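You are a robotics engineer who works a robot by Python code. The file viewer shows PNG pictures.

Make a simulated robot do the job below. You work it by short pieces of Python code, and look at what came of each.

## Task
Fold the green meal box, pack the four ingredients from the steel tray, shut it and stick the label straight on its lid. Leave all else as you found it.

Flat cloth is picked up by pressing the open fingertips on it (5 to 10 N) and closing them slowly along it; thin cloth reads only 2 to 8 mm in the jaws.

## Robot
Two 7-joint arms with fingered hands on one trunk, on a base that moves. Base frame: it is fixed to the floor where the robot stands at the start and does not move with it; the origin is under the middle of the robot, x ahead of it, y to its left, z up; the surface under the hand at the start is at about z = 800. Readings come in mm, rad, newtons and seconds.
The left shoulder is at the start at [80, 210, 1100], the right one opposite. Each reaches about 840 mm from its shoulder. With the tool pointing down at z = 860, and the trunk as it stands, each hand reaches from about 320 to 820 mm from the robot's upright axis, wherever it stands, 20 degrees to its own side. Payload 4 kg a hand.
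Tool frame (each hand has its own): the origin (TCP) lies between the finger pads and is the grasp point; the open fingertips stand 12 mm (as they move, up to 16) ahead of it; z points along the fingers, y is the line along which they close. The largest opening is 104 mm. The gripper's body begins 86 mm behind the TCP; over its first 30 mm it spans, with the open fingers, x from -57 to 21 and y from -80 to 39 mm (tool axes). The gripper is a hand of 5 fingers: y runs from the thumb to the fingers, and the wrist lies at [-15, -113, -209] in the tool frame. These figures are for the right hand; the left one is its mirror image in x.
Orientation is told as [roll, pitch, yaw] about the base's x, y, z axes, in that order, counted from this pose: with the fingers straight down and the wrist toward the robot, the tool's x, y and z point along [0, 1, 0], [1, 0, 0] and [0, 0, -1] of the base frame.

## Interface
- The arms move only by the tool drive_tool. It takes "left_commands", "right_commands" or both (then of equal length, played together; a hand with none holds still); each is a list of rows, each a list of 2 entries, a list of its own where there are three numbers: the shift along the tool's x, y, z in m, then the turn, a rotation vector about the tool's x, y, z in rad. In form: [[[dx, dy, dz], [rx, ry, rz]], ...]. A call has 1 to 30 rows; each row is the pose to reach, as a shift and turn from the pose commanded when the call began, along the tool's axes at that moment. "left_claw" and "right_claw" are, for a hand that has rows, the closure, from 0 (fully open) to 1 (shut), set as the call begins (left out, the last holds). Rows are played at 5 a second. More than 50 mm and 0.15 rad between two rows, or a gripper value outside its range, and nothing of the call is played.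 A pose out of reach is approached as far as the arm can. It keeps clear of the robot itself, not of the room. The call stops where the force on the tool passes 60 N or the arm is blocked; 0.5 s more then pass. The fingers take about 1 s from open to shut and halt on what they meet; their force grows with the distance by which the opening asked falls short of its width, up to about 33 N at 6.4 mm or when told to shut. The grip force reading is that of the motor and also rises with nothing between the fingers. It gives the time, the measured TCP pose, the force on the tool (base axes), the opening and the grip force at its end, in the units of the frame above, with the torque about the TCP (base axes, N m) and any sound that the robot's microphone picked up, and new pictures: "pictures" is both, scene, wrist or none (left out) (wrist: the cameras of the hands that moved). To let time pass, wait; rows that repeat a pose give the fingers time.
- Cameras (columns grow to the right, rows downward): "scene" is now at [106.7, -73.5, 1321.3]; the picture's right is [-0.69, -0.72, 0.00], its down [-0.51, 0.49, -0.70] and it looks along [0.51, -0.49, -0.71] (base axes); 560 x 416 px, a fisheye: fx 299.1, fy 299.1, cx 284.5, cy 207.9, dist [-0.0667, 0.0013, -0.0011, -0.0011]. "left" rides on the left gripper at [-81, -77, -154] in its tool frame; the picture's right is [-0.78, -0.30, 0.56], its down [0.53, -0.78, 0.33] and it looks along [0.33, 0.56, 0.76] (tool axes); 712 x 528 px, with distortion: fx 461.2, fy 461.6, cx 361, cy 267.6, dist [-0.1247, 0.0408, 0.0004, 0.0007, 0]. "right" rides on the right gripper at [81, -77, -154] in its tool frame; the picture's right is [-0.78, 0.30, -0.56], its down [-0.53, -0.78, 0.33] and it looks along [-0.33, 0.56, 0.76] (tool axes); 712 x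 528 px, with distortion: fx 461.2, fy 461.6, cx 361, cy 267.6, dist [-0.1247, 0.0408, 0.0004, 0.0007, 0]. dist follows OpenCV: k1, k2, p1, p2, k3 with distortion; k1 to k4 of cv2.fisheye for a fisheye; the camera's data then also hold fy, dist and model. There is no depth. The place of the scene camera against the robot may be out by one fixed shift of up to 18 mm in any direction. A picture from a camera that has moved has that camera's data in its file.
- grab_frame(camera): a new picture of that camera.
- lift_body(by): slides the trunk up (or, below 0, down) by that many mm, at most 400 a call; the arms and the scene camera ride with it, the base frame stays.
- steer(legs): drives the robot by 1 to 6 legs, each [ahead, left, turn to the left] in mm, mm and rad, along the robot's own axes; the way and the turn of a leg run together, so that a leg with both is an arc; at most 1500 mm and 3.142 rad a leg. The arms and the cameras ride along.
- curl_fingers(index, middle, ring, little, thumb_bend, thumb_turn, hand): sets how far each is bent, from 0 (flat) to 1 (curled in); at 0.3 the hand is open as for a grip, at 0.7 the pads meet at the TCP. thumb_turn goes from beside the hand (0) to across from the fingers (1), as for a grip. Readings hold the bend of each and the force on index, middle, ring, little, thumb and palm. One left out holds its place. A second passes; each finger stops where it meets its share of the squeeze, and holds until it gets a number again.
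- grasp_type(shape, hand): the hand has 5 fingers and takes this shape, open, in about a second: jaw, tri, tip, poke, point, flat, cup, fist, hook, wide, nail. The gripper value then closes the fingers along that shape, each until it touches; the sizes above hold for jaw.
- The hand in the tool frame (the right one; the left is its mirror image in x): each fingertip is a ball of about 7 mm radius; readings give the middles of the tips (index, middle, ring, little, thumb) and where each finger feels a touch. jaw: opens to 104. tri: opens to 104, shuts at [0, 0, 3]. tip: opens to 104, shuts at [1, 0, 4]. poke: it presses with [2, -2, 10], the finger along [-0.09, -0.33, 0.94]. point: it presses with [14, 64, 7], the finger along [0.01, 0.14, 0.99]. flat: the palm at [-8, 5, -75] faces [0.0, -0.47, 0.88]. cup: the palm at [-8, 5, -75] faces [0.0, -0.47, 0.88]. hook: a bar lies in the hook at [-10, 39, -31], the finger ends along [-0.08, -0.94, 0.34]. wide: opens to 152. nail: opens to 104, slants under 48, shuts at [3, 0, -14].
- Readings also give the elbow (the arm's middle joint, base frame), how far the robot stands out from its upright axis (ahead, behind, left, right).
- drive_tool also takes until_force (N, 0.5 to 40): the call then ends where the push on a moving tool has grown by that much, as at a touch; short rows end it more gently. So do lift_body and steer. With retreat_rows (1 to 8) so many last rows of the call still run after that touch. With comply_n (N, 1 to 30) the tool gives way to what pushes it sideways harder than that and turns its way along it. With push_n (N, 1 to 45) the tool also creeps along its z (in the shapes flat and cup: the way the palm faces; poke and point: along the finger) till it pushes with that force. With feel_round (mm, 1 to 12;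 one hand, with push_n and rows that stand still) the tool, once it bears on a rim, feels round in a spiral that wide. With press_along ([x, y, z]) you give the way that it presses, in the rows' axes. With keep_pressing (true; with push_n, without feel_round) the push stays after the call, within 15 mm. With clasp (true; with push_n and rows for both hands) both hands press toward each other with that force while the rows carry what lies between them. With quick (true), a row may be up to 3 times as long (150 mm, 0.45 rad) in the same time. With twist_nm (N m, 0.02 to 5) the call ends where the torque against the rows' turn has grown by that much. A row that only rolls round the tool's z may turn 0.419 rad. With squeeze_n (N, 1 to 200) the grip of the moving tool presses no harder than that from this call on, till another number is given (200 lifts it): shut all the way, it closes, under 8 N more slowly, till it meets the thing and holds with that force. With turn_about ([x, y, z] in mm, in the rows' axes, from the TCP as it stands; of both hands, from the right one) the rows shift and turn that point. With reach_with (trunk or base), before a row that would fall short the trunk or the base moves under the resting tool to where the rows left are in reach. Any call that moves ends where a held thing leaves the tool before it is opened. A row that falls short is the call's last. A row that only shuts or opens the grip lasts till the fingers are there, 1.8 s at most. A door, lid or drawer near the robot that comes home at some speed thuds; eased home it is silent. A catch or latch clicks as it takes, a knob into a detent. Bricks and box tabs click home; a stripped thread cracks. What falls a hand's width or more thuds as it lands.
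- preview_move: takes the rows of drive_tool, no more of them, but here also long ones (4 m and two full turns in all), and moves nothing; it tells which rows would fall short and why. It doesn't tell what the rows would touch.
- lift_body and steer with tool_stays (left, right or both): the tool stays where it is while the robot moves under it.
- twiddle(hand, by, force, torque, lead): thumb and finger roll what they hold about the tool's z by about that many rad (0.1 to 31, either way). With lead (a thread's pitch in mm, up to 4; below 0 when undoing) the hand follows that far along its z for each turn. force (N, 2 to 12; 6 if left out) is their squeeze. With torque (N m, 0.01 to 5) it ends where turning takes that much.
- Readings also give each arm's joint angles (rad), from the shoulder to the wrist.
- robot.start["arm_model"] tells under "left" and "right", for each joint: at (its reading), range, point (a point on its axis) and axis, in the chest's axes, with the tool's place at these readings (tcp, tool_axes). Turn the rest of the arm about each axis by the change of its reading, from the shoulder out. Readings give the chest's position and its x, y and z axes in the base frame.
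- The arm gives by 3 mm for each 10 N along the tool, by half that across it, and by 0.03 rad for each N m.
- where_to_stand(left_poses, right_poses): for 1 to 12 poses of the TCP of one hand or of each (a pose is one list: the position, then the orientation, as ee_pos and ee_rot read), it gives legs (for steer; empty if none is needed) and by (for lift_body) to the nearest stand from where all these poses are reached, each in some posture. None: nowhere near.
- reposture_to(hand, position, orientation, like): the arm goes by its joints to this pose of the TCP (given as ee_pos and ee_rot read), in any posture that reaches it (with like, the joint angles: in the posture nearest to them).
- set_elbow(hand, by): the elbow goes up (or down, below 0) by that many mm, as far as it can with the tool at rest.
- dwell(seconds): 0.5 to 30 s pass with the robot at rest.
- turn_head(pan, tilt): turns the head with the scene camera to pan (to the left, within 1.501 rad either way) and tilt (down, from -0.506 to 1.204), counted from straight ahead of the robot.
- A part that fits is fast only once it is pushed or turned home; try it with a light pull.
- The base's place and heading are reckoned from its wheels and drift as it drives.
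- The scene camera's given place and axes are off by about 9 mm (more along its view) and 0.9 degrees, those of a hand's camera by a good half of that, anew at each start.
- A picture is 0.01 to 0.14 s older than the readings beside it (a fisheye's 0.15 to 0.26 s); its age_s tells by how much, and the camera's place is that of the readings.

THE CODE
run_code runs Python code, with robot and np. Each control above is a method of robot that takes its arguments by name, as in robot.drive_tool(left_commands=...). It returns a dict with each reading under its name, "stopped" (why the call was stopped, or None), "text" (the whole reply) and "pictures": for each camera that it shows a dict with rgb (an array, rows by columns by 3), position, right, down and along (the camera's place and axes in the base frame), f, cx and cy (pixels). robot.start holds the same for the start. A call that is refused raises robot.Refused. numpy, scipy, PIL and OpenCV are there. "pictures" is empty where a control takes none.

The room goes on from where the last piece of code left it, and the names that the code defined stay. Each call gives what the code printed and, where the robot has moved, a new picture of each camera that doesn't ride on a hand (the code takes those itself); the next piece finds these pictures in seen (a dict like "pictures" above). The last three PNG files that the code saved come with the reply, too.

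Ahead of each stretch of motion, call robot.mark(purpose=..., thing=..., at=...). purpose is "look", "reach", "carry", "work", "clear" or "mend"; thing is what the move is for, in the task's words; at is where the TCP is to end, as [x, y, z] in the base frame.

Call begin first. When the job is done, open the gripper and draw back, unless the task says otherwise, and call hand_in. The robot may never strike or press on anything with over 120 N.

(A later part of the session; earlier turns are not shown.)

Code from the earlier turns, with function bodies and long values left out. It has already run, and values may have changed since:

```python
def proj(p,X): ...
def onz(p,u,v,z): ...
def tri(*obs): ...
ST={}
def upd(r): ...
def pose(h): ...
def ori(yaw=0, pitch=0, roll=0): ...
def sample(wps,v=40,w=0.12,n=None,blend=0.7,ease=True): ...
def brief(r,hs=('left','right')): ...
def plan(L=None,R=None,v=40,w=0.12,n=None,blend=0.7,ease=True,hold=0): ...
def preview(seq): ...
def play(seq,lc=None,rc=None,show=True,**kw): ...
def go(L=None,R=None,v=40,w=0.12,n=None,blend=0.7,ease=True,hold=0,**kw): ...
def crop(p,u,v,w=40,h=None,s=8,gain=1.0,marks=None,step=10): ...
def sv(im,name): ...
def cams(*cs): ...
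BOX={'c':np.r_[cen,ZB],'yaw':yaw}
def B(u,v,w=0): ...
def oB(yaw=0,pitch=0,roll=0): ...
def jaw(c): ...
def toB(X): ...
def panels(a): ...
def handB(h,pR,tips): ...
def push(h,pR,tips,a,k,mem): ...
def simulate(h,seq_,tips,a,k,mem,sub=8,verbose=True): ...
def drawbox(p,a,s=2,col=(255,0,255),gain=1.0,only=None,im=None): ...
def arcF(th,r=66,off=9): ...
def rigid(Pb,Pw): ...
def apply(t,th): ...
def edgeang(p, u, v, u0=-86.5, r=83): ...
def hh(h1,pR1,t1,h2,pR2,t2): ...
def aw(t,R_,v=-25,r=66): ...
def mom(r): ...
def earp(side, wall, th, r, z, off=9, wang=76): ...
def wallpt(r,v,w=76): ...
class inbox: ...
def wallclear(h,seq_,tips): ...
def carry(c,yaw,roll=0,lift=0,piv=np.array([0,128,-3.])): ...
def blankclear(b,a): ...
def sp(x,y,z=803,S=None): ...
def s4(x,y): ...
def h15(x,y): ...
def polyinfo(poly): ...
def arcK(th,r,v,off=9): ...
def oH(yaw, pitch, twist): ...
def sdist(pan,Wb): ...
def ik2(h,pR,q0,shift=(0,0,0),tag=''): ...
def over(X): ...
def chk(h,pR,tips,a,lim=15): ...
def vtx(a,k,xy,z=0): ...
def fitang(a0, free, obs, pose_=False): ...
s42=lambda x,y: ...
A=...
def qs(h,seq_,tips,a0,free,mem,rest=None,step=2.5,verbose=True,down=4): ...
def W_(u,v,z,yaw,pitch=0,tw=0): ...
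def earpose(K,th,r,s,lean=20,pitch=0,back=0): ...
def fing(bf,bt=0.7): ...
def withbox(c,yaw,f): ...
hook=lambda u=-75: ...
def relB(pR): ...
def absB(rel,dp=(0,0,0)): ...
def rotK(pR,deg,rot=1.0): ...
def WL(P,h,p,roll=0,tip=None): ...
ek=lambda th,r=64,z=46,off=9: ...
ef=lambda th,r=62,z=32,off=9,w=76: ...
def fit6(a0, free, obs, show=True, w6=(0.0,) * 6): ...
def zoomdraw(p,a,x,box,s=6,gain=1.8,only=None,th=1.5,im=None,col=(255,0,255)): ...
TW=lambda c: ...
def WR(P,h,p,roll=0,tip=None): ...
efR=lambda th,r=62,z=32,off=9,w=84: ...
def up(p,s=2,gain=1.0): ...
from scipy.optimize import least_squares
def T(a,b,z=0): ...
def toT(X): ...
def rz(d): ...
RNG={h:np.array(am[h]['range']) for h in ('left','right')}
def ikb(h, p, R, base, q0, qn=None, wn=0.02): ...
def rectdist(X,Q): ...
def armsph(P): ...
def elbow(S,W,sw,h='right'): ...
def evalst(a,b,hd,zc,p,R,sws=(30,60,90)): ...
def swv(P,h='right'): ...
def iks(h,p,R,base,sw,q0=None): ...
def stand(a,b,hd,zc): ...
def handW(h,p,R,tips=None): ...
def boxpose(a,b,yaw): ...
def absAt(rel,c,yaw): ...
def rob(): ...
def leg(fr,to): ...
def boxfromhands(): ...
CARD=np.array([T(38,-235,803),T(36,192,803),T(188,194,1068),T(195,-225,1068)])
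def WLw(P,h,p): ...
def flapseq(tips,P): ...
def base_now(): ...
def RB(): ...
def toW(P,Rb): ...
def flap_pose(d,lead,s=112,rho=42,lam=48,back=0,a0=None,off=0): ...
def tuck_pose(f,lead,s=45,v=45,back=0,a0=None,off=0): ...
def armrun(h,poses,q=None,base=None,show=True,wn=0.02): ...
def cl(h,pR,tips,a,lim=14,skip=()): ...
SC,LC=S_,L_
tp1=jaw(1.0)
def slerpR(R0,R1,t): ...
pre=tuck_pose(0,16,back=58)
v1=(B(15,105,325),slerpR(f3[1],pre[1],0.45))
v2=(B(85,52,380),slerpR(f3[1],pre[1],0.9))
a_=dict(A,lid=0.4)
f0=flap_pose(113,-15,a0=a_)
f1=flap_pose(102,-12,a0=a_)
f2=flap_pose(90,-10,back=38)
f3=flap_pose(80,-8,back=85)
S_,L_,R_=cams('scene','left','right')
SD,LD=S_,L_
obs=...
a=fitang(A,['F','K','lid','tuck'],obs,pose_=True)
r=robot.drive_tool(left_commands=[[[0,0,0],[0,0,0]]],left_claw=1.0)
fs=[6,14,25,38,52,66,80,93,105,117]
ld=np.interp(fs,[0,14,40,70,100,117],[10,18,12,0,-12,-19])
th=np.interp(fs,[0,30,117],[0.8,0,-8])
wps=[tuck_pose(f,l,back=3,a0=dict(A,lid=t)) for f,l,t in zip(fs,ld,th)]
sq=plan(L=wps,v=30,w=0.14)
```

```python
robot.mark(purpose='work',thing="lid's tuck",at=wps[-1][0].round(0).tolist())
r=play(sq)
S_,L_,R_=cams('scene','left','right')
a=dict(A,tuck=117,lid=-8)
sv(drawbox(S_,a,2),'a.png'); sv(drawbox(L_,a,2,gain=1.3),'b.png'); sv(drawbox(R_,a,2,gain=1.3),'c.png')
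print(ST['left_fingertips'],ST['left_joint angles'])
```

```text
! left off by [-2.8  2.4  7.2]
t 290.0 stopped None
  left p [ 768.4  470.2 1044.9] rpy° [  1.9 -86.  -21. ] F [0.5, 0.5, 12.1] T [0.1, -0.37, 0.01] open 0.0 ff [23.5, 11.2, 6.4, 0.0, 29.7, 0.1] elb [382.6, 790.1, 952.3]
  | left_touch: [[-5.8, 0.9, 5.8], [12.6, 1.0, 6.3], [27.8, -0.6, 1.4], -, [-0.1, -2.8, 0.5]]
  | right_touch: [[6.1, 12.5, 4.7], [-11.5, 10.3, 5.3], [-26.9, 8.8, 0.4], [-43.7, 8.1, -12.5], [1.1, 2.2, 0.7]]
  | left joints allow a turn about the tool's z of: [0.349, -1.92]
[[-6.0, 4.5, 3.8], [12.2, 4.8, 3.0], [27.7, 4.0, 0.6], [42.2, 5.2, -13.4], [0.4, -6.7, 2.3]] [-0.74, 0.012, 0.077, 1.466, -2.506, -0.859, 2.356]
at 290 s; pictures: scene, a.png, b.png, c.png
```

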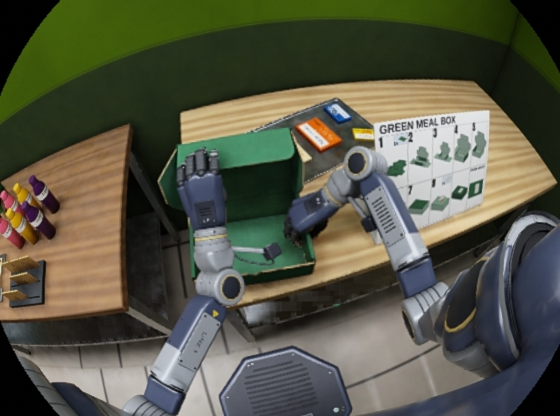

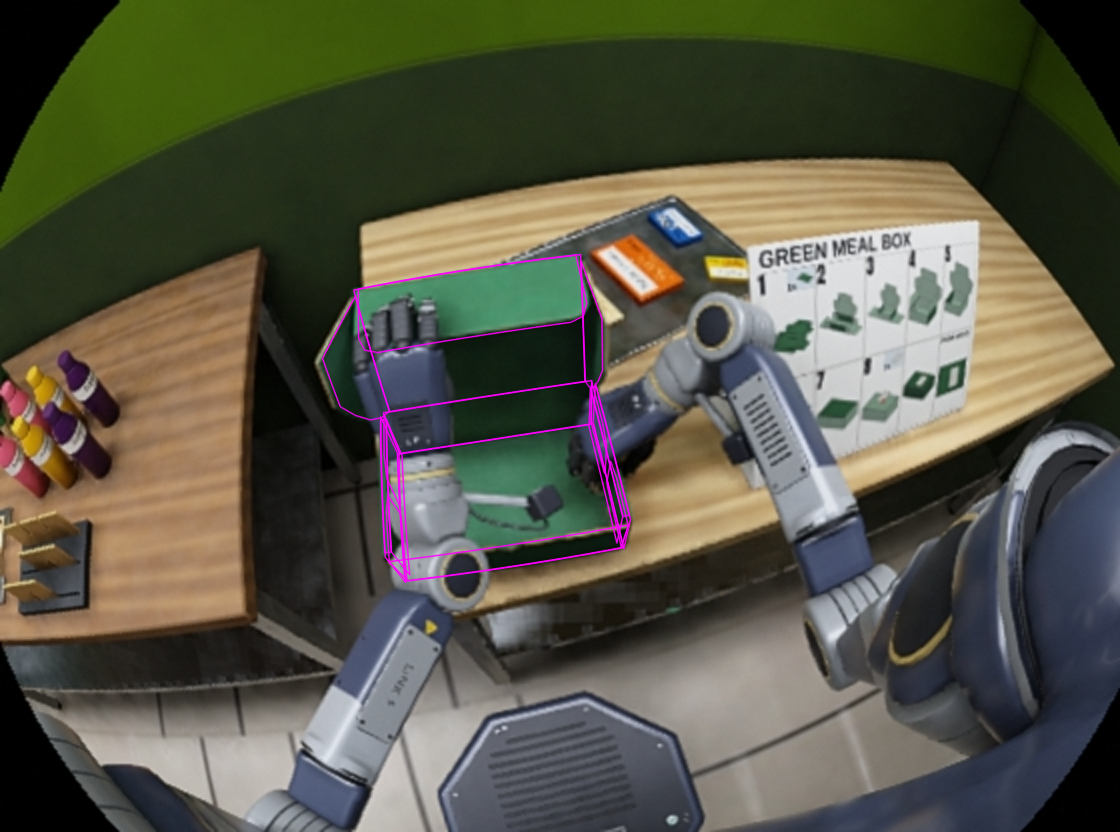

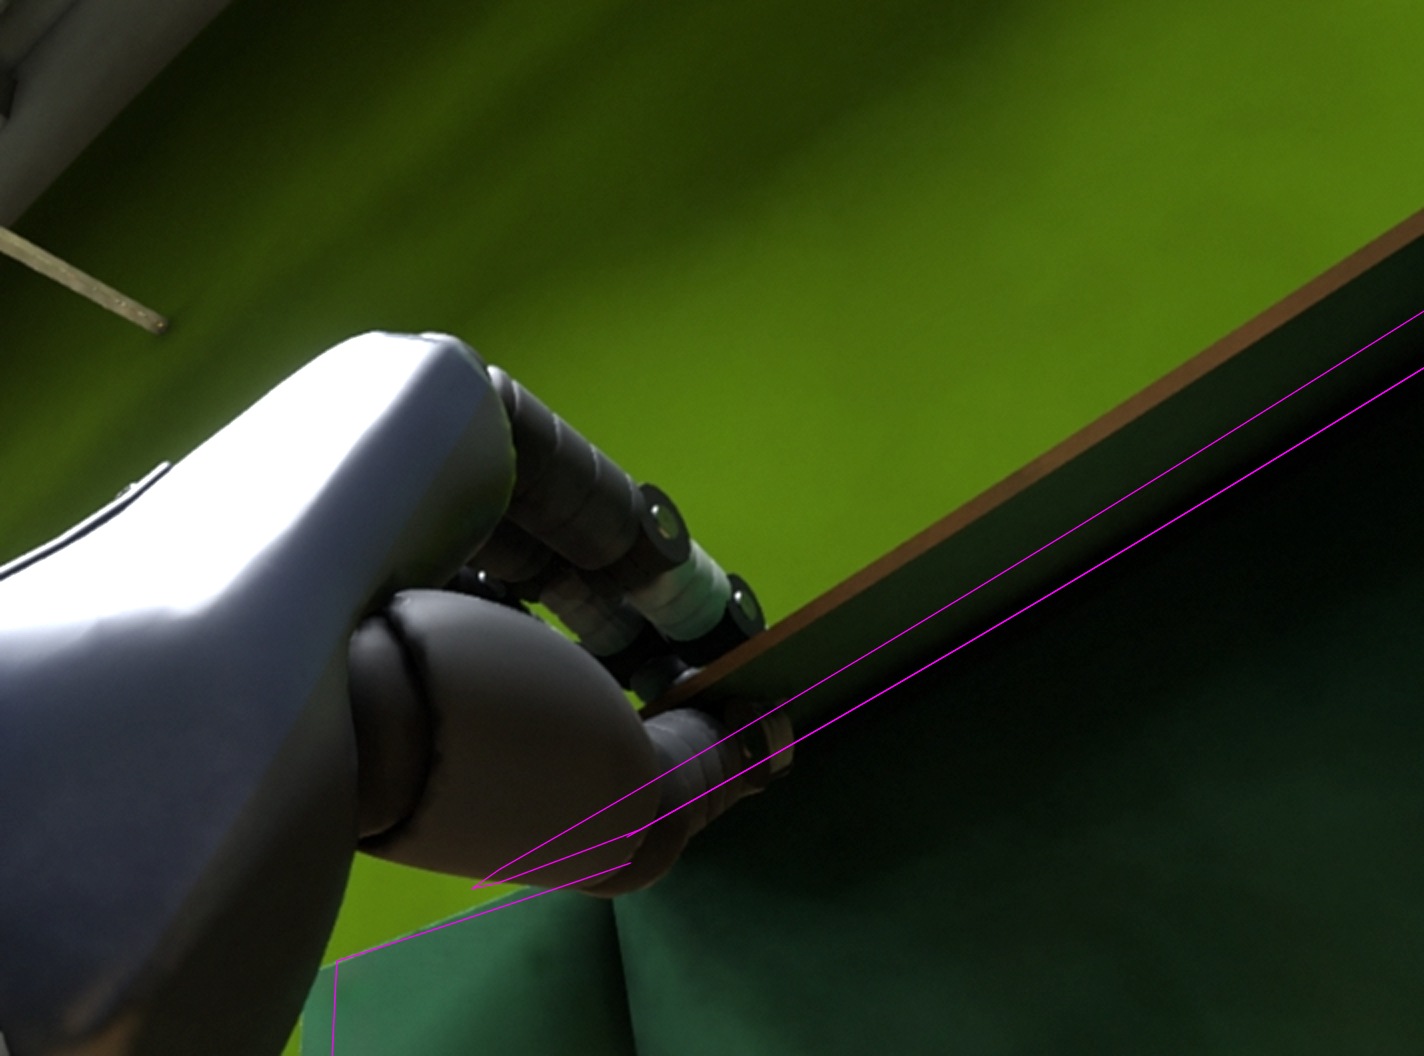

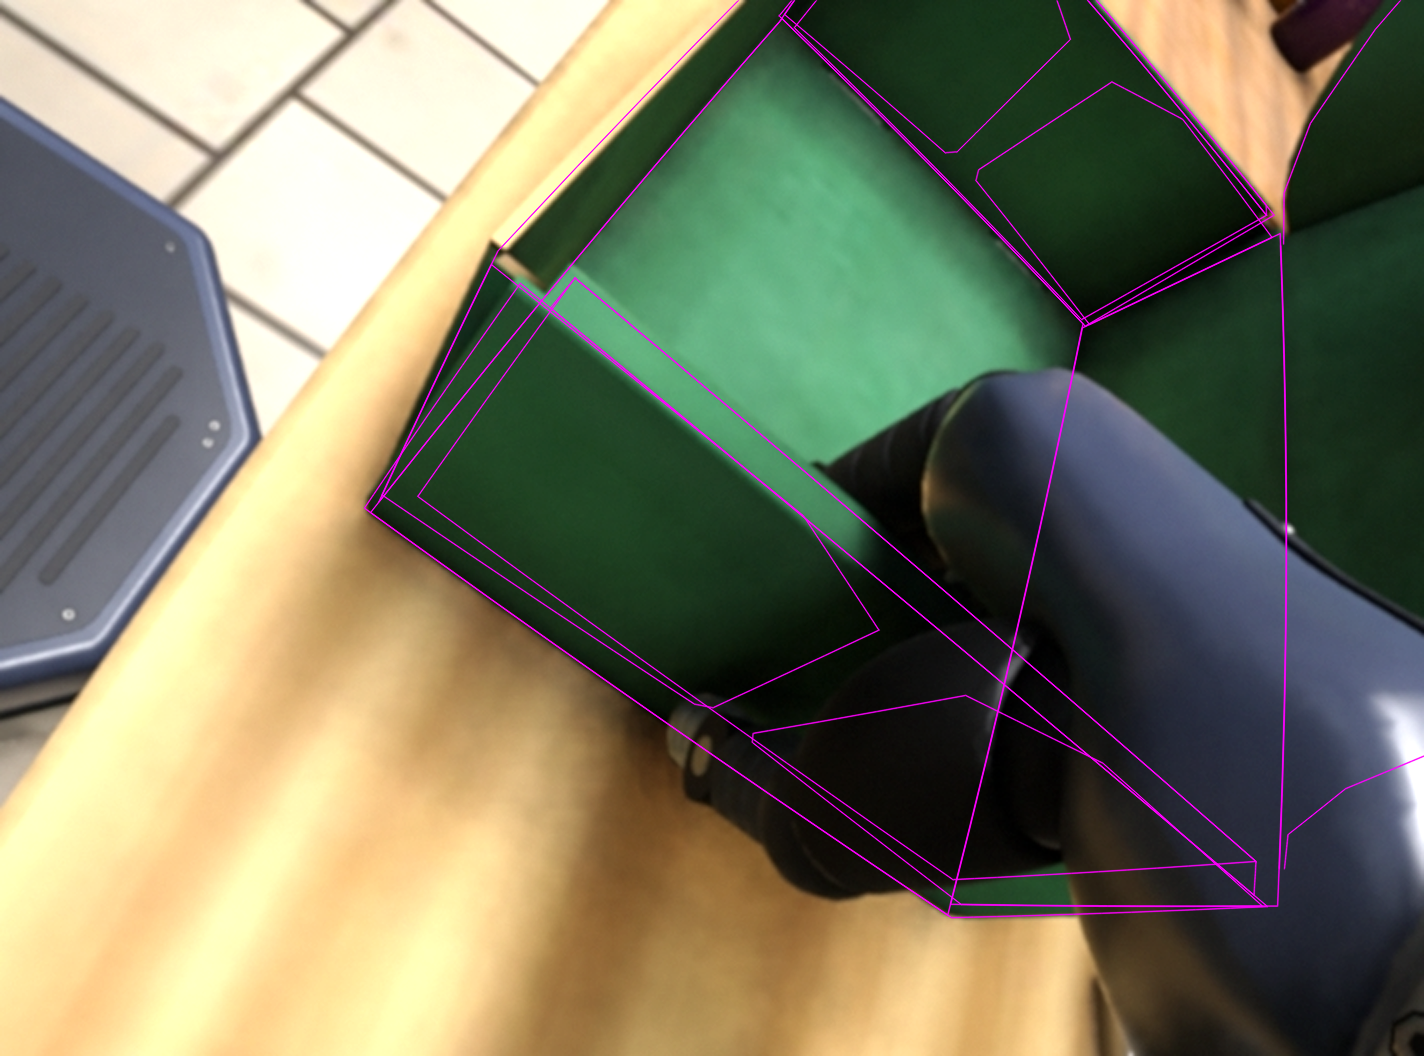

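```python
def linedist(p,P0,P1,uv):
    t=np.linspace(0,1,200)[:,None]; U=np.array([proj(p,B(*x)) for x in P0+(P1-P0)*t]).reshape(-1,2)
    i=np.argmin(np.linalg.norm(U-uv,axis=1)); i=min(i,198); d=U[i+1]-U[i]; d/=np.linalg.norm(d); e=np.array(uv)-U[i]
    return d[0]*e[1]-d[1]*e[0]
def f(x):
    a=dict(A,lid=x[0],tuck=x[1]); P0,P1=vtx(a,'tuck',(77,60)),vtx(a,'tuck',(77,-93))
    res=[linedist(L_,P0,P1,np.array(uv)/2)*0.3 for uv in [(1424,222),(1000,497),(720,672)]]
    res+=list(np.ravel(proj(S_,B(*vtx(a,'lid',(168.5,-117)))))-np.array([581,256])/2)+list(np.ravel(proj(S_,B(*vtx(a,'lid',(168.5,117)))))-np.array([356,290])/2)
    return res
s=least_squares(f,[-8,110]); print(s.x,np.round(s.fun,1))
sv(crop(S_,240,155,85,50,s=7,gain=1.3),'a.png')
```

```text
[ -7.02 110.19] [-0.   0.1 -0.1 -0.4 -0.6 -1.8  0.3]
at 290 s; pictures: a.png
```

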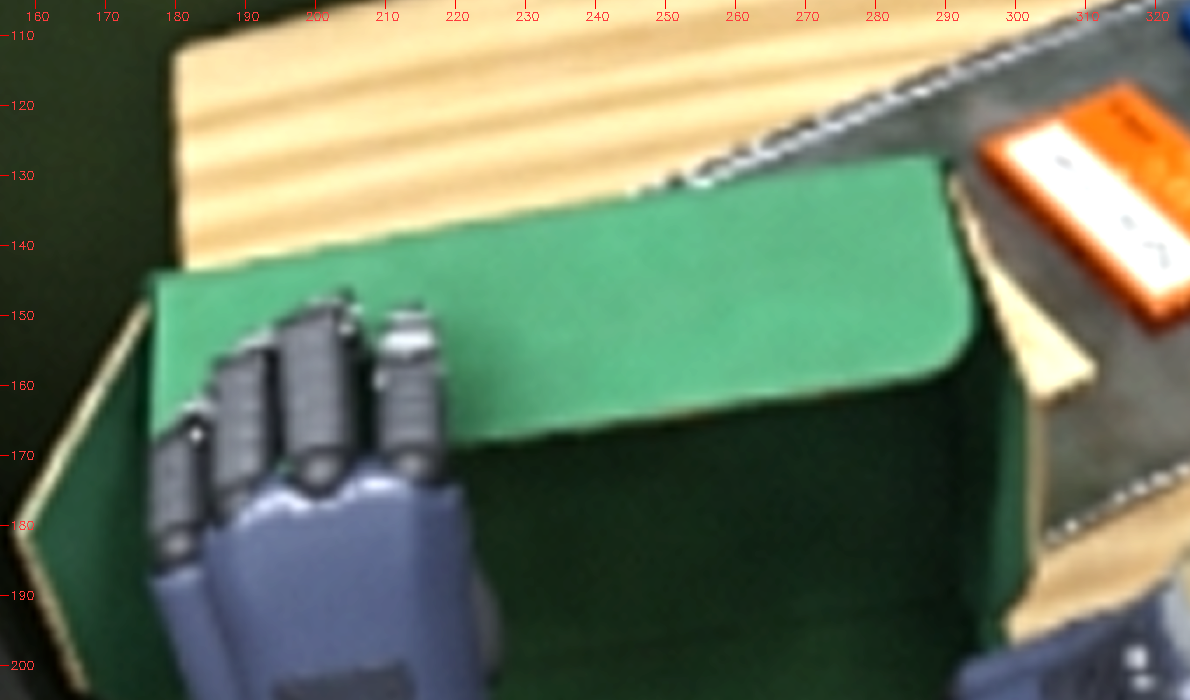

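```python
SE=S_
sv(crop(SE,335,125,48,36,s=12,gain=1.0),'a.png')
sv(crop(LC,570,195,110,80,s=6,gain=1.0,step=20),'b.png')
sv(crop(LD,620,150,95,125,s=5,gain=0.9,step=20),'c.png')
```

```text
at 290 s; pictures: a.png, b.png, c.png
```

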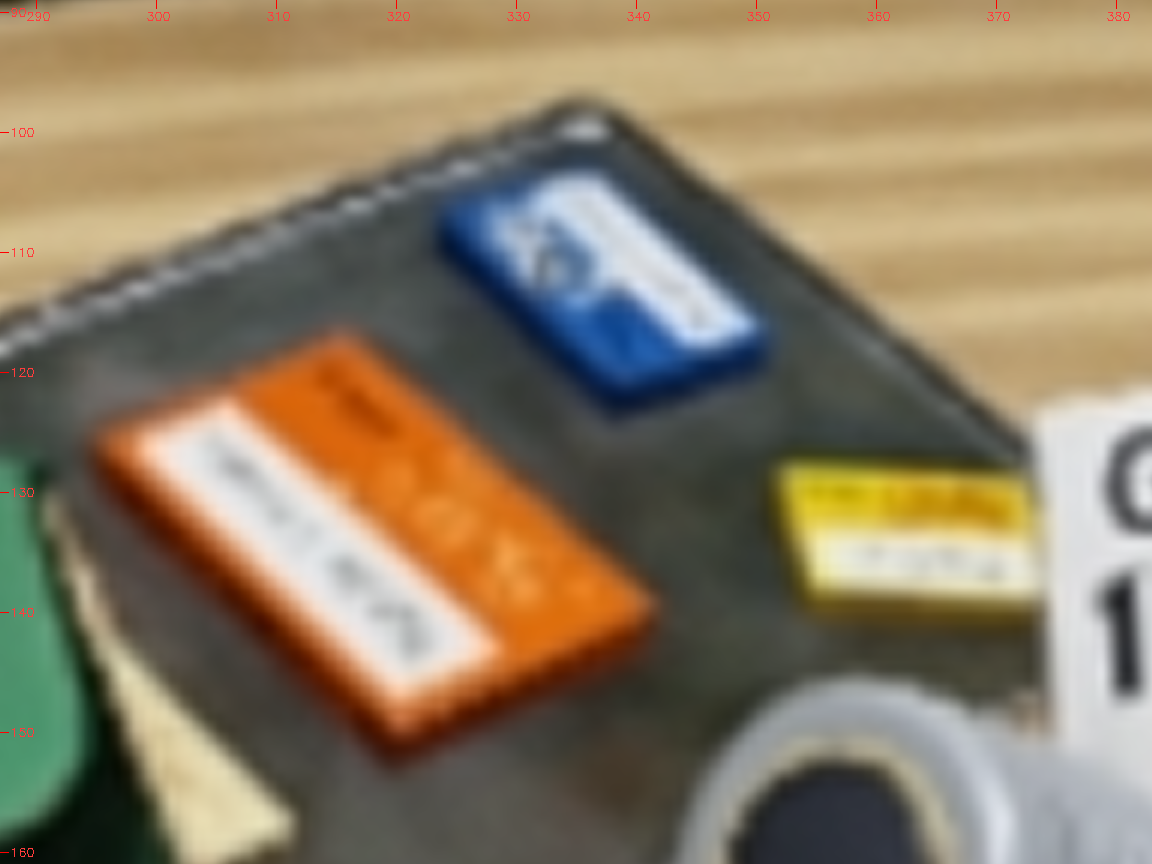

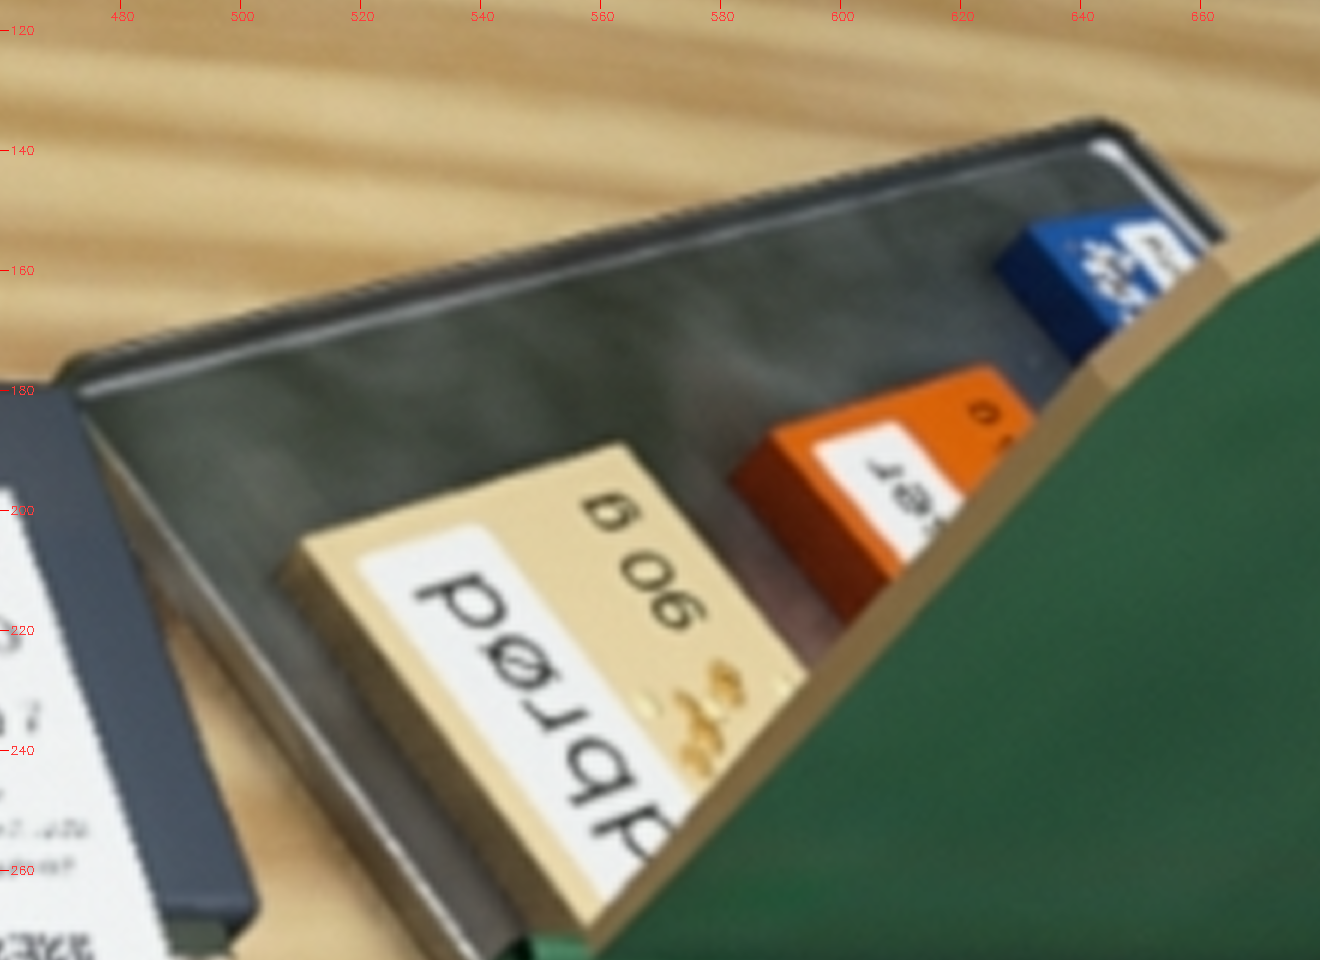

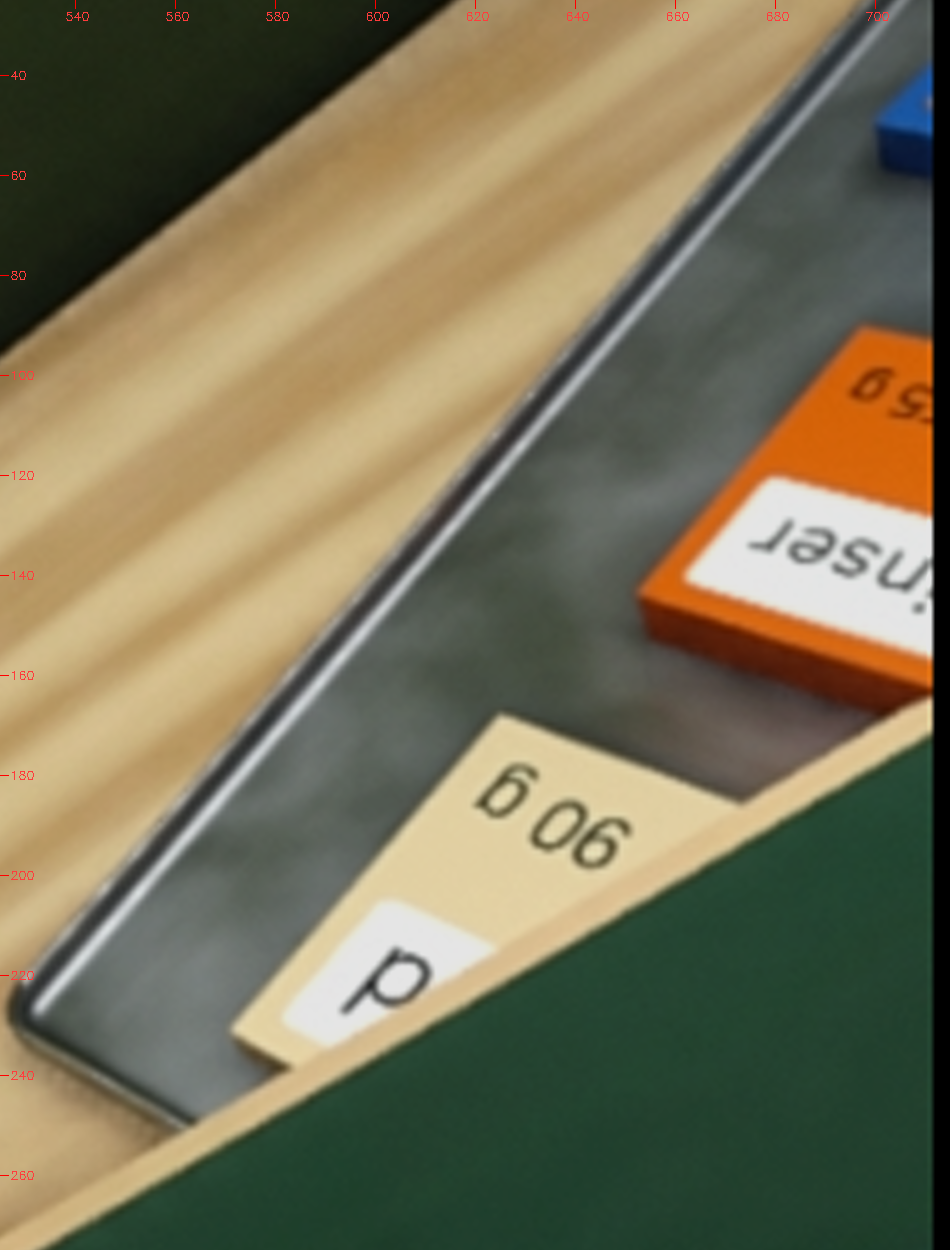

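```python
def tT(*o):
    X,res=tri(*o); return toT(X).round(1),np.round(res,1)
print('or FL top',tT((LC,588.5,186.5),(LD,652.5,143.8),(SE,294.7,125.8)))
print('or FL bot',tT((LC,581.5,195),(LD,654,152)))
print('or FR top',tT((LC,624.5,175.8),(LD,697.3,90),(SE,315.8,116.5)))
print('be FL top',tT((LC,510,205),(LD,571,230.8)))
print('be FR top',tT((LC,564,189),(LD,625,167.7)))
print('bl FL top',tT((LC,631,153),(LD,700,50),(SE,324,106.3)))
print('bl FL bot',tT((LC,626,160),(LD,701,58)))
def height(p,top,bot,z0=801.5):
    Xb=onz(p,*bot,z0); best=min(((np.linalg.norm(onz(p,*top,z)[:2]-Xb[:2]),z) for z in np.arange(802,850,0.5))); return toT(Xb).round(1),best
print('or',height(LC,(588.5,186.5),(581.5,195)),height(LD,(652.5,143.8),(654,152)))
print('be',height(LC,(510,205),(506,211.5)))
print('bl',height(LC,(631,153),(626,160)),height(LD,(700,50),(701,58)))
print('ye',height(SE,(355,139),(354.5,141)))
for n,z,pts in [('or',820,[(294.7,125.8),(315.8,116.5),(342,139.3),(321,150)]),('bl',820,[(324,106.3),(337,102.8),(351.5,116.3),(338.3,120.5)]),('ye',812,[(352,127.5),(372.5,128.7),(375,139.3),(354.8,139)]),('be',815,[(311.7,157.3)])]:
    Q=np.array([toT(onz(SE,u,v,z)) for u,v in pts]); print(n,Q[:,:2].round(0).tolist(),Q.mean(0).round(1),np.linalg.norm(np.roll(Q,-1,0)-Q,axis=1).round(0))
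print([toT(onz(LC,u,v,815)).round(0) for u,v in [(510,205),(564,189),(558.5,269),(594.5,227.5)]])
print('tray',[toT(onz(LC,u,v,812)).round(0) for u,v in [(471,176),(644,134)]],toT(onz(RB if isinstance(RB,dict) else R_,0,0,812)) if False else '')
```

```text
or FL top (array([484.9, 270.4, 821.8]), array([0.1, 0.6, 0.6]))
or FL bot (array([484.3, 271.2, 806.2]), array([1., 1.]))
or FR top (array([511.2, 189. , 821.8]), array([1.3, 1.1, 2.3]))
be FL top (array([454. , 404.2, 815.9]), array([0.3, 0.3]))
be FR top (array([482.1, 310.4, 817.9]), array([0.2, 0.2]))
bl FL top (array([565.7, 138.6, 816.8]), array([1. , 2.5, 3. ]))
bl FL bot (array([559.9, 144.1, 807.1]), array([1.2, 1.2]))
or (array([487.2, 266.1, 801.5]), (np.float64(0.8029383031379073), np.float64(818.5))) (array([489.1, 269.3, 801.5]), (np.float64(0.7965424215548293), np.float64(816.5)))
be (array([455. , 401.6, 801.5]), (np.float64(0.8982513280444463), np.float64(813.5)))
bl (array([564.2, 136.5, 801.5]), (np.float64(1.71062355783356), np.float64(815.5))) (array([566.7, 140.1, 801.5]), (np.float64(0.2207759159515715), np.float64(814.5)))
ye (array([390.9,  97.7, 801.5]), (np.float64(0.12320991448142524), np.float64(810.5)))
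or [[488.0, 269.0], [517.0, 186.0], [390.0, 146.0], [362.0, 227.0]] [438.9 207.  820. ] [ 88. 133.  86. 133.]
bl [[565.0, 137.0], [576.0, 82.0], [491.0, 64.0], [479.0, 120.0]] [527.8 101.  820. ] [56. 86. 57. 88.]
ye [[444.0, 84.0], [424.0, 15.0], [374.0, 32.0], [390.0, 99.0]] [407.8  57.3 812. ] [72. 53. 69. 56.]
be [[345.0, 262.0]] [344.6 261.9 815. ] [0.]
[array([454., 404., 815.]), array([484., 307., 815.]), array([362., 373., 815.]), array([422., 289., 815.])]
tray [array([502., 441., 812.]), array([619.,  71., 812.])]
at 290 s; pictures: none, as the robot has not moved
```

```python
RB=lambda: rz(BOX['yaw'])
def oT(yaw,pitch=0,roll=0): return ori(yaw-13.6,pitch,roll)
IT={'beige':dict(c=(399.5,333),yaw=-71.4,L=146,W=98,H=13),'orange':dict(c=(438,207),yaw=-71.6,L=133,W=87,H=17),
    'blue':dict(c=(527,101),yaw=-78.4,L=87,W=57,H=15),'yellow':dict(c=(408,57),yaw=-104,L=54,W=70,H=9)}
Apk=dict(A,tuck=58,lid=-2,dL=60)
def boxdist(X,r,a,keys=None):
    Wb=np.c_[(X-BOX['c'])@RB(),r]; P=panels(a); best=(1e9,'')
    for k_ in (keys or ['F','K','lid','tuck','dL','dR','oL','oR','iL','iR']):
        d=sdist(P[k_],Wb).min()
        if d<best[0]: best=(round(float(d)),k_)
    return best
keys={n:(T(*it['c'],815),oT(it['yaw'])) for n,it in IT.items()}
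keys['yel2']=(T(408,57,815),oT(-14))
keys['gap']=(T(230,290,960),oT(-45)); keys['side']=(T(60,340,950),oT(-12)); keys['box']=(B(0,0,15),oB(0))
def evalstand(st,zc,sw,show=False):
    bs=stand(*st,zc); worst=1e9; jm=1e9; out=[]
    for n,(p,R) in keys.items():
        q,e1,e2,P=iks('right',p,R,bs,sw); X,r=armsph(P); c1=(rectdist(X,CARD)-r).min(); c2=boxdist(X,r,Apk)
        m=np.minimum(q-RNG['right'][:,0],RNG['right'][:,1]-q).min()
        if show: print('  ',n,q.round(2),round(e1,1),'sw',round(swv(P)),'elbow',toT(P[3]).round(0),'card',round(c1),'box',c2,'L',round(np.linalg.norm(P[5]-P[1])))
        out.append((n,round(min(c1,c2[0])),round(e1)))
    return out
for st in [(-275,250,40),(-275,330,50),(-275,400,55),(-275,330,30)]:
    for zc in (1255,1310):
        print(st,zc,evalstand(st,zc,115))
```

```text
(-275, 250, 40) 1255 [('beige', 27, 0), ('orange', 47, 0), ('blue', 19, 49), ('yellow', 25, 39), ('yel2', -6, 0), ('gap', 30, 0), ('side', 133, 0), ('box', 26, 0)]
(-275, 250, 40) 1310 [('beige', 14, 0), ('orange', 48, 0), ('blue', 18, 47), ('yellow', 24, 40), ('yel2', -1, 0), ('gap', 30, 0), ('side', 129, 0), ('box', 38, 0)]
(-275, 330, 50) 1255 [('beige', -31, 36), ('orange', 21, 40), ('blue', 5, 37), ('yellow', 12, 41), ('yel2', -7, 0), ('gap', 30, 0), ('side', 79, 5), ('box', 6, 0)]
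(-275, 330, 50) 1310 [('beige', -30, 36), ('orange', 21, 37), ('blue', 1, 31), ('yellow', 14, 41), ('yel2', -9, 0), ('gap', 30, 0), ('side', 92, 1), ('box', 17, 0)]
(-275, 400, 55) 1255 [('beige', -32, 36), ('orange', 21, 37), ('blue', 44, 7), ('yellow', -11, 44), ('yel2', 21, 18), ('gap', 30, 0), ('side', 40, 34), ('box', -22, 0)]
(-275, 400, 55) 1310 [('beige', -32, 35), ('orange', 18, 29), ('blue', 57, 21), ('yellow', -10, 41), ('yel2', 15, 11), ('gap', 30, 0), ('side', 120, 33), ('box', -18, 0)]
(-275, 330, 30) 1255 [('beige', 22, 0), ('orange', 35, 0), ('blue', 20, 19), ('yellow', 3, 44), ('yel2', -15, 0), ('gap', 30, 0), ('side', 135, 0), ('box', 24, 0)]
(-275, 330, 30) 1310 [('beige', 14, 0), ('orange', 42, 0), ('blue', 37, 32), ('yellow', 2, 44), ('yel2', -10, 0), ('gap', 30, 0), ('side', 133, 0), ('box', 36, 0)]
at 290 s; pictures: none, as the robot has not moved
```

```python
IT['blue'].update(yaw=11.6,W=87,L=57); IT['yellow'].update(yaw=76,W=70,L=54)
keys={n:(T(*it['c'],815),oT(it['yaw'])) for n,it in IT.items()}
keys['gap']=(T(230,280,990),oT(-20)); keys['side']=(T(50,340,950),oT(-8)); keys['box']=(B(0,0,15),oB(0))
for st,zc,sw in [((-275,250,40),1255,120),((-275,220,45),1255,125),((-275,180,45),1255,125),((-275,200,35),1255,125),((-275,220,45),1200,125)]:
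    print(st,zc,sw); evalstand(st,zc,sw,True)
```

```text
(-275, 250, 40) 1255 120
   beige [ 0.32  1.29 -2.17  0.5   1.43 -1.43  2.29] 0.0 sw 120 elbow [ 196.  232. 1183.] card 63 box (28, 'lid') L 571
   orange [ 0.66  1.33 -2.2   0.7   1.3  -1.32  2.22] 0.0 sw 120 elbow [ 213.  135. 1195.] card 52 box (112, 'lid') L 550
   blue [ 1.14  1.32 -2.19  0.64  1.98 -0.36 -0.06] 0.0 sw 120 elbow [ 177.    1. 1192.] card 40 box (294, 'lid') L 557
   yellow [ 1.34  1.3  -2.18  0.56  2.71 -1.06 -1.82] 0.0 sw 120 elbow [ 142.  -48. 1187.] card 19 box (312, 'tuck') L 565
   gap [ 0.92  1.89 -2.04  2.1   1.1  -1.41  2.32] 0.0 sw 120 elbow [ 189.   60. 1359.] card 135 box (86, 'tuck') L 265
   side [ 0.17  1.76 -2.18  2.25  1.19 -1.61  2.97] 0.0 sw 117 elbow [ 179.  274. 1323.] card 192 box (141, 'tuck') L 223
   box [-0.03  1.44 -2.31  1.44  1.06 -1.33  2.57] 0.0 sw 120 elbow [ 151.  330. 1231.] card 158 box (33, 'tuck') L 425
(-275, 220, 45) 1255 125
   beige [ 0.37  1.3  -2.25  0.5   1.52 -1.42  2.31] 0.0 sw 125 elbow [ 201.  233. 1189.] card 69 box (31, 'lid') L 571
   orange [ 0.71  1.36 -2.28  0.72  1.39 -1.3   2.26] 0.0 sw 125 elbow [ 223.  135. 1205.] card 62 box (115, 'lid') L 547
   blue [ 1.22  1.36 -2.28  0.72  1.94 -0.31  0.08] 0.0 sw 125 elbow [ 190.  -10. 1205.] card 53 box (300, 'lid') L 547
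   yellow [ 1.44  1.34 -2.27  0.67  2.8  -0.99 -1.82] 0.0 sw 125 elbow [ 152.  -64. 1201.] card 31 box (318, 'tuck') L 554
   gap [ 0.91  1.96 -2.1   2.09  1.16 -1.37  2.39] 0.0 sw 125 elbow [ 197.   76. 1379.] card 138 box (86, 'tuck') L 267
   side [ 0.21  1.74 -2.16  2.21  1.23 -1.63  2.97] 0.1 sw 116 elbow [ 182.  275. 1318.] card 189 box (138, 'tuck') L 234
   box [-0.03  1.48 -2.37  1.4   1.15 -1.28  2.58] 0.0 sw 125 elbow [ 142.  338. 1243.] card 170 box (41, 'tuck') L 434
(-275, 180, 45) 1255 125
   beige [ 0.18  1.22 -2.21  0.18  1.57 -1.46  2.19] 0.0 sw 125 elbow [ 171.  239. 1165.] card 52 box (14, 'lid') L 594
   orange [ 0.59  1.33 -2.26  0.6   1.44 -1.34  2.24] 0.0 sw 125 elbow [ 219.  130. 1196.] card 56 box (114, 'lid') L 561
   blue [ 1.15  1.36 -2.28  0.75  1.74 -0.31  0.34] 0.0 sw 125 elbow [ 199.  -31. 1206.] card 58 box (307, 'lid') L 544
   yellow [ 1.4   1.37 -2.29  0.77  2.8  -0.89 -1.76] 0.0 sw 125 elbow [ 160.  -96. 1208.] card 37 box (347, 'tuck') L 542
   gap [ 0.77  1.94 -2.1   1.98  1.23 -1.4   2.4 ] 0.0 sw 125 elbow [ 203.   76. 1375.] card 137 box (86, 'tuck') L 295
   side [ 0.07  1.85 -2.22  2.07  1.35 -1.5   2.92] 0.0 sw 125 elbow [ 153.  262. 1351.] card 210 box (159, 'tuck') L 271
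   box [-0.12  1.46 -2.34  1.23  1.21 -1.27  2.48] 0.0 sw 125 elbow [ 124.  314. 1236.] card 160 box (48, 'tuck') L 468
(-275, 200, 35) 1255 125
   beige [-0.05  1.2  -2.19  0.06  1.58 -1.42  2.12] 7.3 sw 125 elbow [ 143.  234. 1158.] card 48 box (3, 'lid') L 598
   orange [ 0.31  1.27 -2.24  0.37  1.48 -1.34  2.11] 0.0 sw 125 elbow [ 190.  145. 1179.] card 34 box (104, 'lid') L 583
   blue [ 0.89  1.33 -2.27  0.61  1.91 -0.35  0.18] 0.0 sw 125 elbow [ 187.  -21. 1197.] card 47 box (303, 'lid') L 561
   yellow [ 1.15  1.34 -2.27  0.66  2.82 -0.93 -1.74] 0.0 sw 125 elbow [ 154.  -90. 1200.] card 31 box (364, 'tuck') L 555
   gap [ 0.57  1.93 -2.1   1.9   1.24 -1.38  2.34] 0.0 sw 125 elbow [ 185.   68. 1372.] card 137 box (86, 'tuck') L 317
   side [-0.05  1.85 -2.21  2.02  1.33 -1.49  2.82] 0.0 sw 125 elbow [ 143.  236. 1350.] card 208 box (164, 'tuck') L 285
   box [-0.28  1.45 -2.32  1.14  1.22 -1.25  2.4 ] 0.0 sw 125 elbow [ 107.  298. 1232.] card 158 box (56, 'tuck') L 483
(-275, 220, 45) 1200 125
   beige [ 0.44  1.45 -2.24  0.69  1.54 -1.49  2.35] 0.0 sw 125 elbow [ 214.  215. 1178.] card 56 box (35, 'lid') L 551
   orange [ 0.77  1.49 -2.26  0.88  1.42 -1.38  2.27] 0.0 sw 125 elbow [ 228.  118. 1191.] card 58 box (117, 'lid') L 526
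   blue [ 1.27  1.49 -2.26  0.88  1.84 -0.37  0.21] 0.0 sw 125 elbow [ 185.  -26. 1191.] card 43 box (294, 'tuck') L 526
   yellow [ 1.5   1.48 -2.26  0.83  2.78 -0.99 -1.73] 0.0 sw 125 elbow [ 144.  -80. 1188.] card 21 box (300, 'tuck') L 533
   gap [ 1.    2.09 -1.91  2.11  1.33 -1.42  2.26] 0.0 sw 125 elbow [ 174.   54. 1355.] card 135 box (86, 'tuck') L 260
   side [ 0.22  2.01 -2.04  2.27  1.47 -1.56  2.9 ] 0.0 sw 125 elbow [ 162.  256. 1338.] card 192 box (153, 'tuck') L 217
   box [ 0.01  1.62 -2.3   1.52  1.22 -1.35  2.55] 0.0 sw 125 elbow [ 151.  327. 1229.] card 145 box (33, 'tuck') L 408
at 290 s; pictures: none, as the robot has not moved
```

```python
def packpts(it,p,R):
    g=np.array([[x,y,z] for x in np.linspace(-it['L']/2,it['L']/2,7) for y in np.linspace(-it['W']/2,it['W']/2,5) for z in (11,11-it['H'])])
    return g@R.T+p,np.zeros(len(g))
def jawtips(op):
    t=jaw(0).astype(float).copy(); d=(104-op)/2; t[:4,1]-=d; t[4,1]+=d; return t
def simrun(poses,q,bs,it=None,op=100,every=1,h='right',a=None):
    a=a or Apk; res=[]
    for i,(p,R) in enumerate(poses):
        q,e1,e2,P=ikb(h,p,R,bs,q); X,r=armsph(P); Xh,rh=handW(h,p,R,jawtips(op))
        s=f"{i} T{toT(p).round(0)} q{q.round(2)} e{e1:.0f}/{e2:.0f} sw{swv(P,h):.0f} elb{toT(P[3]).round(0)} armcard {(rectdist(X,CARD)-r).min():.0f} armbox {boxdist(X,r,a)} handcard {(rectdist(Xh,CARD)-rh).min():.0f} handbox {boxdist(Xh,rh,a)}"
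        if it: Xp,rp=packpts(it,p,R); s+=f" packcard {rectdist(Xp,CARD).min():.0f} packbox {boxdist(Xp,rp,a)}"
        if i%every==0 or i==len(poses)-1: print(s)
        res.append((q,P))
    return res
bs=stand(-275,225,45,1255)
it=IT['beige']; g=(T(*it['c'],815),oT(it['yaw']))
q0,_,_,P=iks('right',*g,bs,122)
path=[g,(T(392,325,900),oT(-71)),(T(330,285,1060),oT(-62)),(T(210,270,1105),oT(-45)),(T(70,320,1070),oT(-20)),(B(-45,-50,170),oB(0)),(B(0,0,115),oB(0)),(B(0,0,13),oB(0))]
smp=sample(path,v=45,w=0.14)
print(len(smp))
res=simrun(smp,q0,bs,it,op=98)
```

```text
21
0 T[398. 331. 837.] q[ 0.44  1.36 -2.21  0.64  1.47 -1.46  2.35] e0/0 sw122 elb[ 211.  218. 1206.] armcard 80 armbox (46, 'lid') handcard 230 handbox (71, 'lid') packcard 256 packbox (120, 'K')
1 T[393. 326. 881.] q[ 0.51  1.48 -2.19  0.81  1.48 -1.52  2.39] e0/0 sw122 elb[ 220.  199. 1241.] armcard 107 armbox (70, 'lid') handcard 214 handbox (73, 'lid') packcard 230 packbox (112, 'lid')
2 T[383. 319. 924.] q[ 0.58  1.6  -2.17  0.99  1.5  -1.57  2.42] e0/0 sw122 elb[ 224.  178. 1276.] armcard 133 armbox (85, 'tuck') handcard 184 handbox (78, 'tuck') packcard 199 packbox (98, 'lid')
3 T[367. 309. 964.] q[ 0.65  1.72 -2.14  1.17  1.52 -1.6   2.44] e0/0 sw122 elb[ 222.  155. 1310.] armcard 156 armbox (101, 'lid') handcard 154 handbox (88, 'tuck') packcard 165 packbox (84, 'dR')
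4 T[ 351.  299. 1005.] q[ 0.72  1.83 -2.09  1.32  1.55 -1.64  2.44] e0/0 sw123 elb[ 215.  134. 1342.] armcard 179 armbox (121, 'tuck') handcard 132 handbox (93, 'lid') packcard 131 packbox (74, 'lid')
5 T[ 334.  289. 1044.] q[ 0.79  1.94 -2.03  1.45  1.59 -1.67  2.42] e0/0 sw123 elb[ 204.  114. 1372.] armcard 201 armbox (139, 'tuck') handcard 119 handbox (84, 'lid') packcard 99 packbox (73, 'dR')
6 T[ 303.  282. 1070.] q[ 0.85  2.03 -1.97  1.61  1.62 -1.69  2.43] e0/0 sw124 elb[ 190.   96. 1396.] armcard 215 armbox (145, 'tuck') handcard 99 handbox (60, 'lid') packcard 68 packbox (68, 'lid')
7 T[ 262.  276. 1086.] q[ 0.91  2.11 -1.88  1.8   1.65 -1.68  2.46] e0/0 sw125 elb[ 176.   82. 1416.] armcard 225 armbox (150, 'tuck') handcard 71 handbox (47, 'lid') packcard 33 packbox (54, 'lid')
8 T[ 220.  273. 1099.] q[ 0.96  2.13 -1.75  1.97  1.66 -1.74  2.5 ] e0/0 sw122 elb[ 171.   69. 1419.] armcard 235 armbox (166, 'tuck') handcard 52 handbox (51, 'tuck') packcard 21 packbox (42, 'tuck')
9 T[ 179.  281. 1097.] q[ 0.93  2.13 -1.67  2.1   1.68 -1.76  2.56] e0/0 sw121 elb[ 174.   78. 1418.] armcard 243 armbox (178, 'tuck') handcard 37 handbox (58, 'tuck') packcard 28 packbox (9, 'tuck')
10 T[ 138.  296. 1087.] q[ 0.8   2.13 -1.67  2.19  1.69 -1.76  2.66] e0/0 sw121 elb[ 180.  109. 1416.] armcard 243 armbox (189, 'tuck') handcard 50 handbox (78, 'dR') packcard 51 packbox (13, 'tuck')
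11 T[  98.  310. 1077.] q[ 0.63  2.11 -1.68  2.25  1.7  -1.76  2.76] e0/0 sw121 elb[ 183.  153. 1412.] armcard 241 armbox (208, 'tuck') handcard 79 handbox (78, 'tuck') packcard 76 packbox (19, 'tuck')
12 T[  72.  333. 1060.] q[ 0.45  2.05 -1.75  2.24  1.66 -1.76  2.82] e0/0 sw119 elb[ 183.  201. 1399.] armcard 236 armbox (208, 'tuck') handcard 106 handbox (49, 'dR') packcard 93 packbox (20, 'dR')
13 T[  67.  367. 1034.] q[ 0.32  1.97 -1.86  2.15  1.54 -1.73  2.79] e0/0 sw118 elb[ 181.  238. 1378.] armcard 227 armbox (185, 'tuck') handcard 129 handbox (11, 'dR') packcard 110 packbox (19, 'dR')
14 T[  66.  403. 1007.] q[ 0.23  1.89 -1.95  2.04  1.44 -1.68  2.74] e0/0 sw117 elb[ 176.  267. 1357.] armcard 218 armbox (162, 'tuck') handcard 159 handbox (10, 'dR') packcard 137 packbox (25, 'dR')
15 T[ 66. 438. 980.] q[ 0.15  1.81 -2.03  1.92  1.35 -1.63  2.67] e0/0 sw117 elb[ 170.  291. 1337.] armcard 211 armbox (140, 'tuck') handcard 192 handbox (21, 'dR') packcard 169 packbox (26, 'dR')
16 T[ 82. 465. 952.] q[ 0.12  1.75 -2.09  1.79  1.27 -1.56  2.59] e0/0 sw118 elb[ 168.  302. 1319.] armcard 202 armbox (115, 'tuck') handcard 217 handbox (39, 'dR') packcard 196 packbox (21, 'dR')
17 T[104. 486. 922.] q[ 0.1   1.68 -2.15  1.66  1.22 -1.49  2.53] e0/0 sw118 elb[ 168.  307. 1299.] armcard 191 armbox (87, 'tuck') handcard 237 handbox (37, 'lid') packcard 219 packbox (39, 'dR')
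18 T[113. 494. 883.] q[ 0.08  1.59 -2.21  1.56  1.15 -1.43  2.53] e0/0 sw119 elb[ 165.  316. 1273.] armcard 176 armbox (62, 'tuck') handcard 243 handbox (23, 'F') packcard 230 packbox (41, 'F')
19 T[113. 494. 838.] q[ 0.04  1.48 -2.27  1.47  1.09 -1.37  2.55] e0/0 sw119 elb[ 158.  325. 1242.] armcard 160 armbox (38, 'tuck') handcard 243 handbox (16, 'F') packcard 232 packbox (38, 'F')
20 T[113. 494. 816.] q[ 0.02  1.43 -2.29  1.41  1.06 -1.34  2.56] e0/0 sw119 elb[ 154.  328. 1226.] armcard 152 armbox (29, 'tuck') handcard 245 handbox (14, 'F') packcard 234 packbox (36, 'F')
at 290 s; pictures: none, as the robot has not moved
```

```python
fs=[102,90,78,68,62]; ld=[-12,-8,-5,-3,-3]; th=[-6.5,-5.5,-4.5,-3.5,-3]
wps=[tuck_pose(f,l,back=3,a0=dict(A,lid=t)) for f,l,t in zip(fs,ld,th)]
sq=plan(L=wps,v=30,w=0.145); print(len(sq['left']))
robot.mark(purpose='clear',thing="lid's tuck",at=wps[-1][0].round(0).tolist())
r=play(sq)
print(ST['left_joint angles'])
# plan the next stretch: both hands let go
S2=(-275,225,45); bs2=stand(*S2,1255); bs1=base_now()
def carry_base(pR,b_from,b_to):
    Rd=rz(b_to[2]-b_from[2]); p=Rd@(pR[0]-[b_from[0],b_from[1],0])+[b_to[0],b_to[1],0]; return (p,Rd@pR[1])
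IT['beige']['yaw']=108.6; it=IT['beige']
g=(T(*it['c'],815),oT(it['yaw']))
for sw in (115,122):
    q0,e1,e2,P=iks('right',*g,bs2,sw); print(q0.round(2),e1,swv(P))
up_=[g,(T(392,325,950),oT(108)),(T(380,300,1125),oT(100))]
res=simrun(sample(up_,v=45,ease=False),q0,bs2,op=110)
```

```text
6
t 291.7 stopped None
  left p [ 766.   469.2 1076.6] rpy° [  0.1 -50.1 -19.4] F [1.6, 4.3, 6.0] T [0.11, -0.21, -0.09] open 0.0 ff [20.0, 8.8, 5.9, 0.0, 30.0, 0.0] elb [403.2, 763.6, 955.5]
  | left_touch: [[-6.3, 0.7, 5.5], [12.2, -0.7, 3.9], [28.2, 0.7, 0.4], -, [0.0, -3.3, 1.6]]
  | right_touch: [[7.1, 12.2, 3.9], [-10.8, 10.4, 4.0], [-26.3, 8.6, 1.3], [-43.8, 7.0, -12.0], [0.1, 1.5, 1.0]]
  | left joints allow a turn about the tool's z of: [5.236, -3.491]
[-0.737, 0.134, 0.035, 1.963, -0.895, -0.812, 0.738]
[ 0.79  1.25 -2.08  0.4   2.64 -1.15 -1.83] 1.0707103390787873e-11 114.99999999968472
[ 0.78  1.27 -2.19  0.4   2.76 -1.14 -1.86] 3.979039320256561e-13 122.0
0 T[397. 330. 860.] q[ 0.86  1.4  -2.21  0.61  2.76 -1.1  -1.77] e0/0 sw123 elb[ 223.   93. 1218.] armcard 88 armbox (198, 'lid') handcard 132 handbox (163, 'dR')
1 T[395. 328. 904.] q[ 0.92  1.52 -2.21  0.75  2.76 -1.09 -1.71] e0/0 sw124 elb[ 223.   77. 1253.] armcard 119 armbox (215, 'lid') handcard 122 handbox (156, 'lid')
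2 T[392. 324. 948.] q[ 0.96  1.63 -2.19  0.85  2.77 -1.11 -1.64] e0/0 sw124 elb[ 218.   64. 1286.] armcard 148 armbox (234, 'lid') handcard 124 handbox (149, 'lid')
3 T[389. 319. 993.] q[ 1.01  1.74 -2.18  0.94  2.79 -1.12 -1.57] e0/0 sw125 elb[ 210.   51. 1317.] armcard 177 armbox (255, 'lid') handcard 137 handbox (142, 'lid')
4 T[ 386.  313. 1037.] q[ 1.06  1.84 -2.15  1.01  2.82 -1.14 -1.51] e0/0 sw126 elb[ 198.   41. 1347.] armcard 206 armbox (280, 'lid') handcard 159 handbox (138, 'lid')
5 T[ 383.  306. 1081.] q[ 1.1   1.93 -2.11  1.05  2.83 -1.17 -1.44] e0/0 sw127 elb[ 185.   31. 1372.] armcard 224 armbox (307, 'lid') handcard 188 handbox (141, 'tuck')
6 T[ 380.  300. 1125.] q[ 1.14  2.01 -2.05  1.06  2.83 -1.22 -1.36] e0/0 sw126 elb[ 172.   23. 1392.] armcard 236 armbox (316, 'tuck') handcard 203 handbox (154, 'lid')
at 292 s; pictures: scene
```

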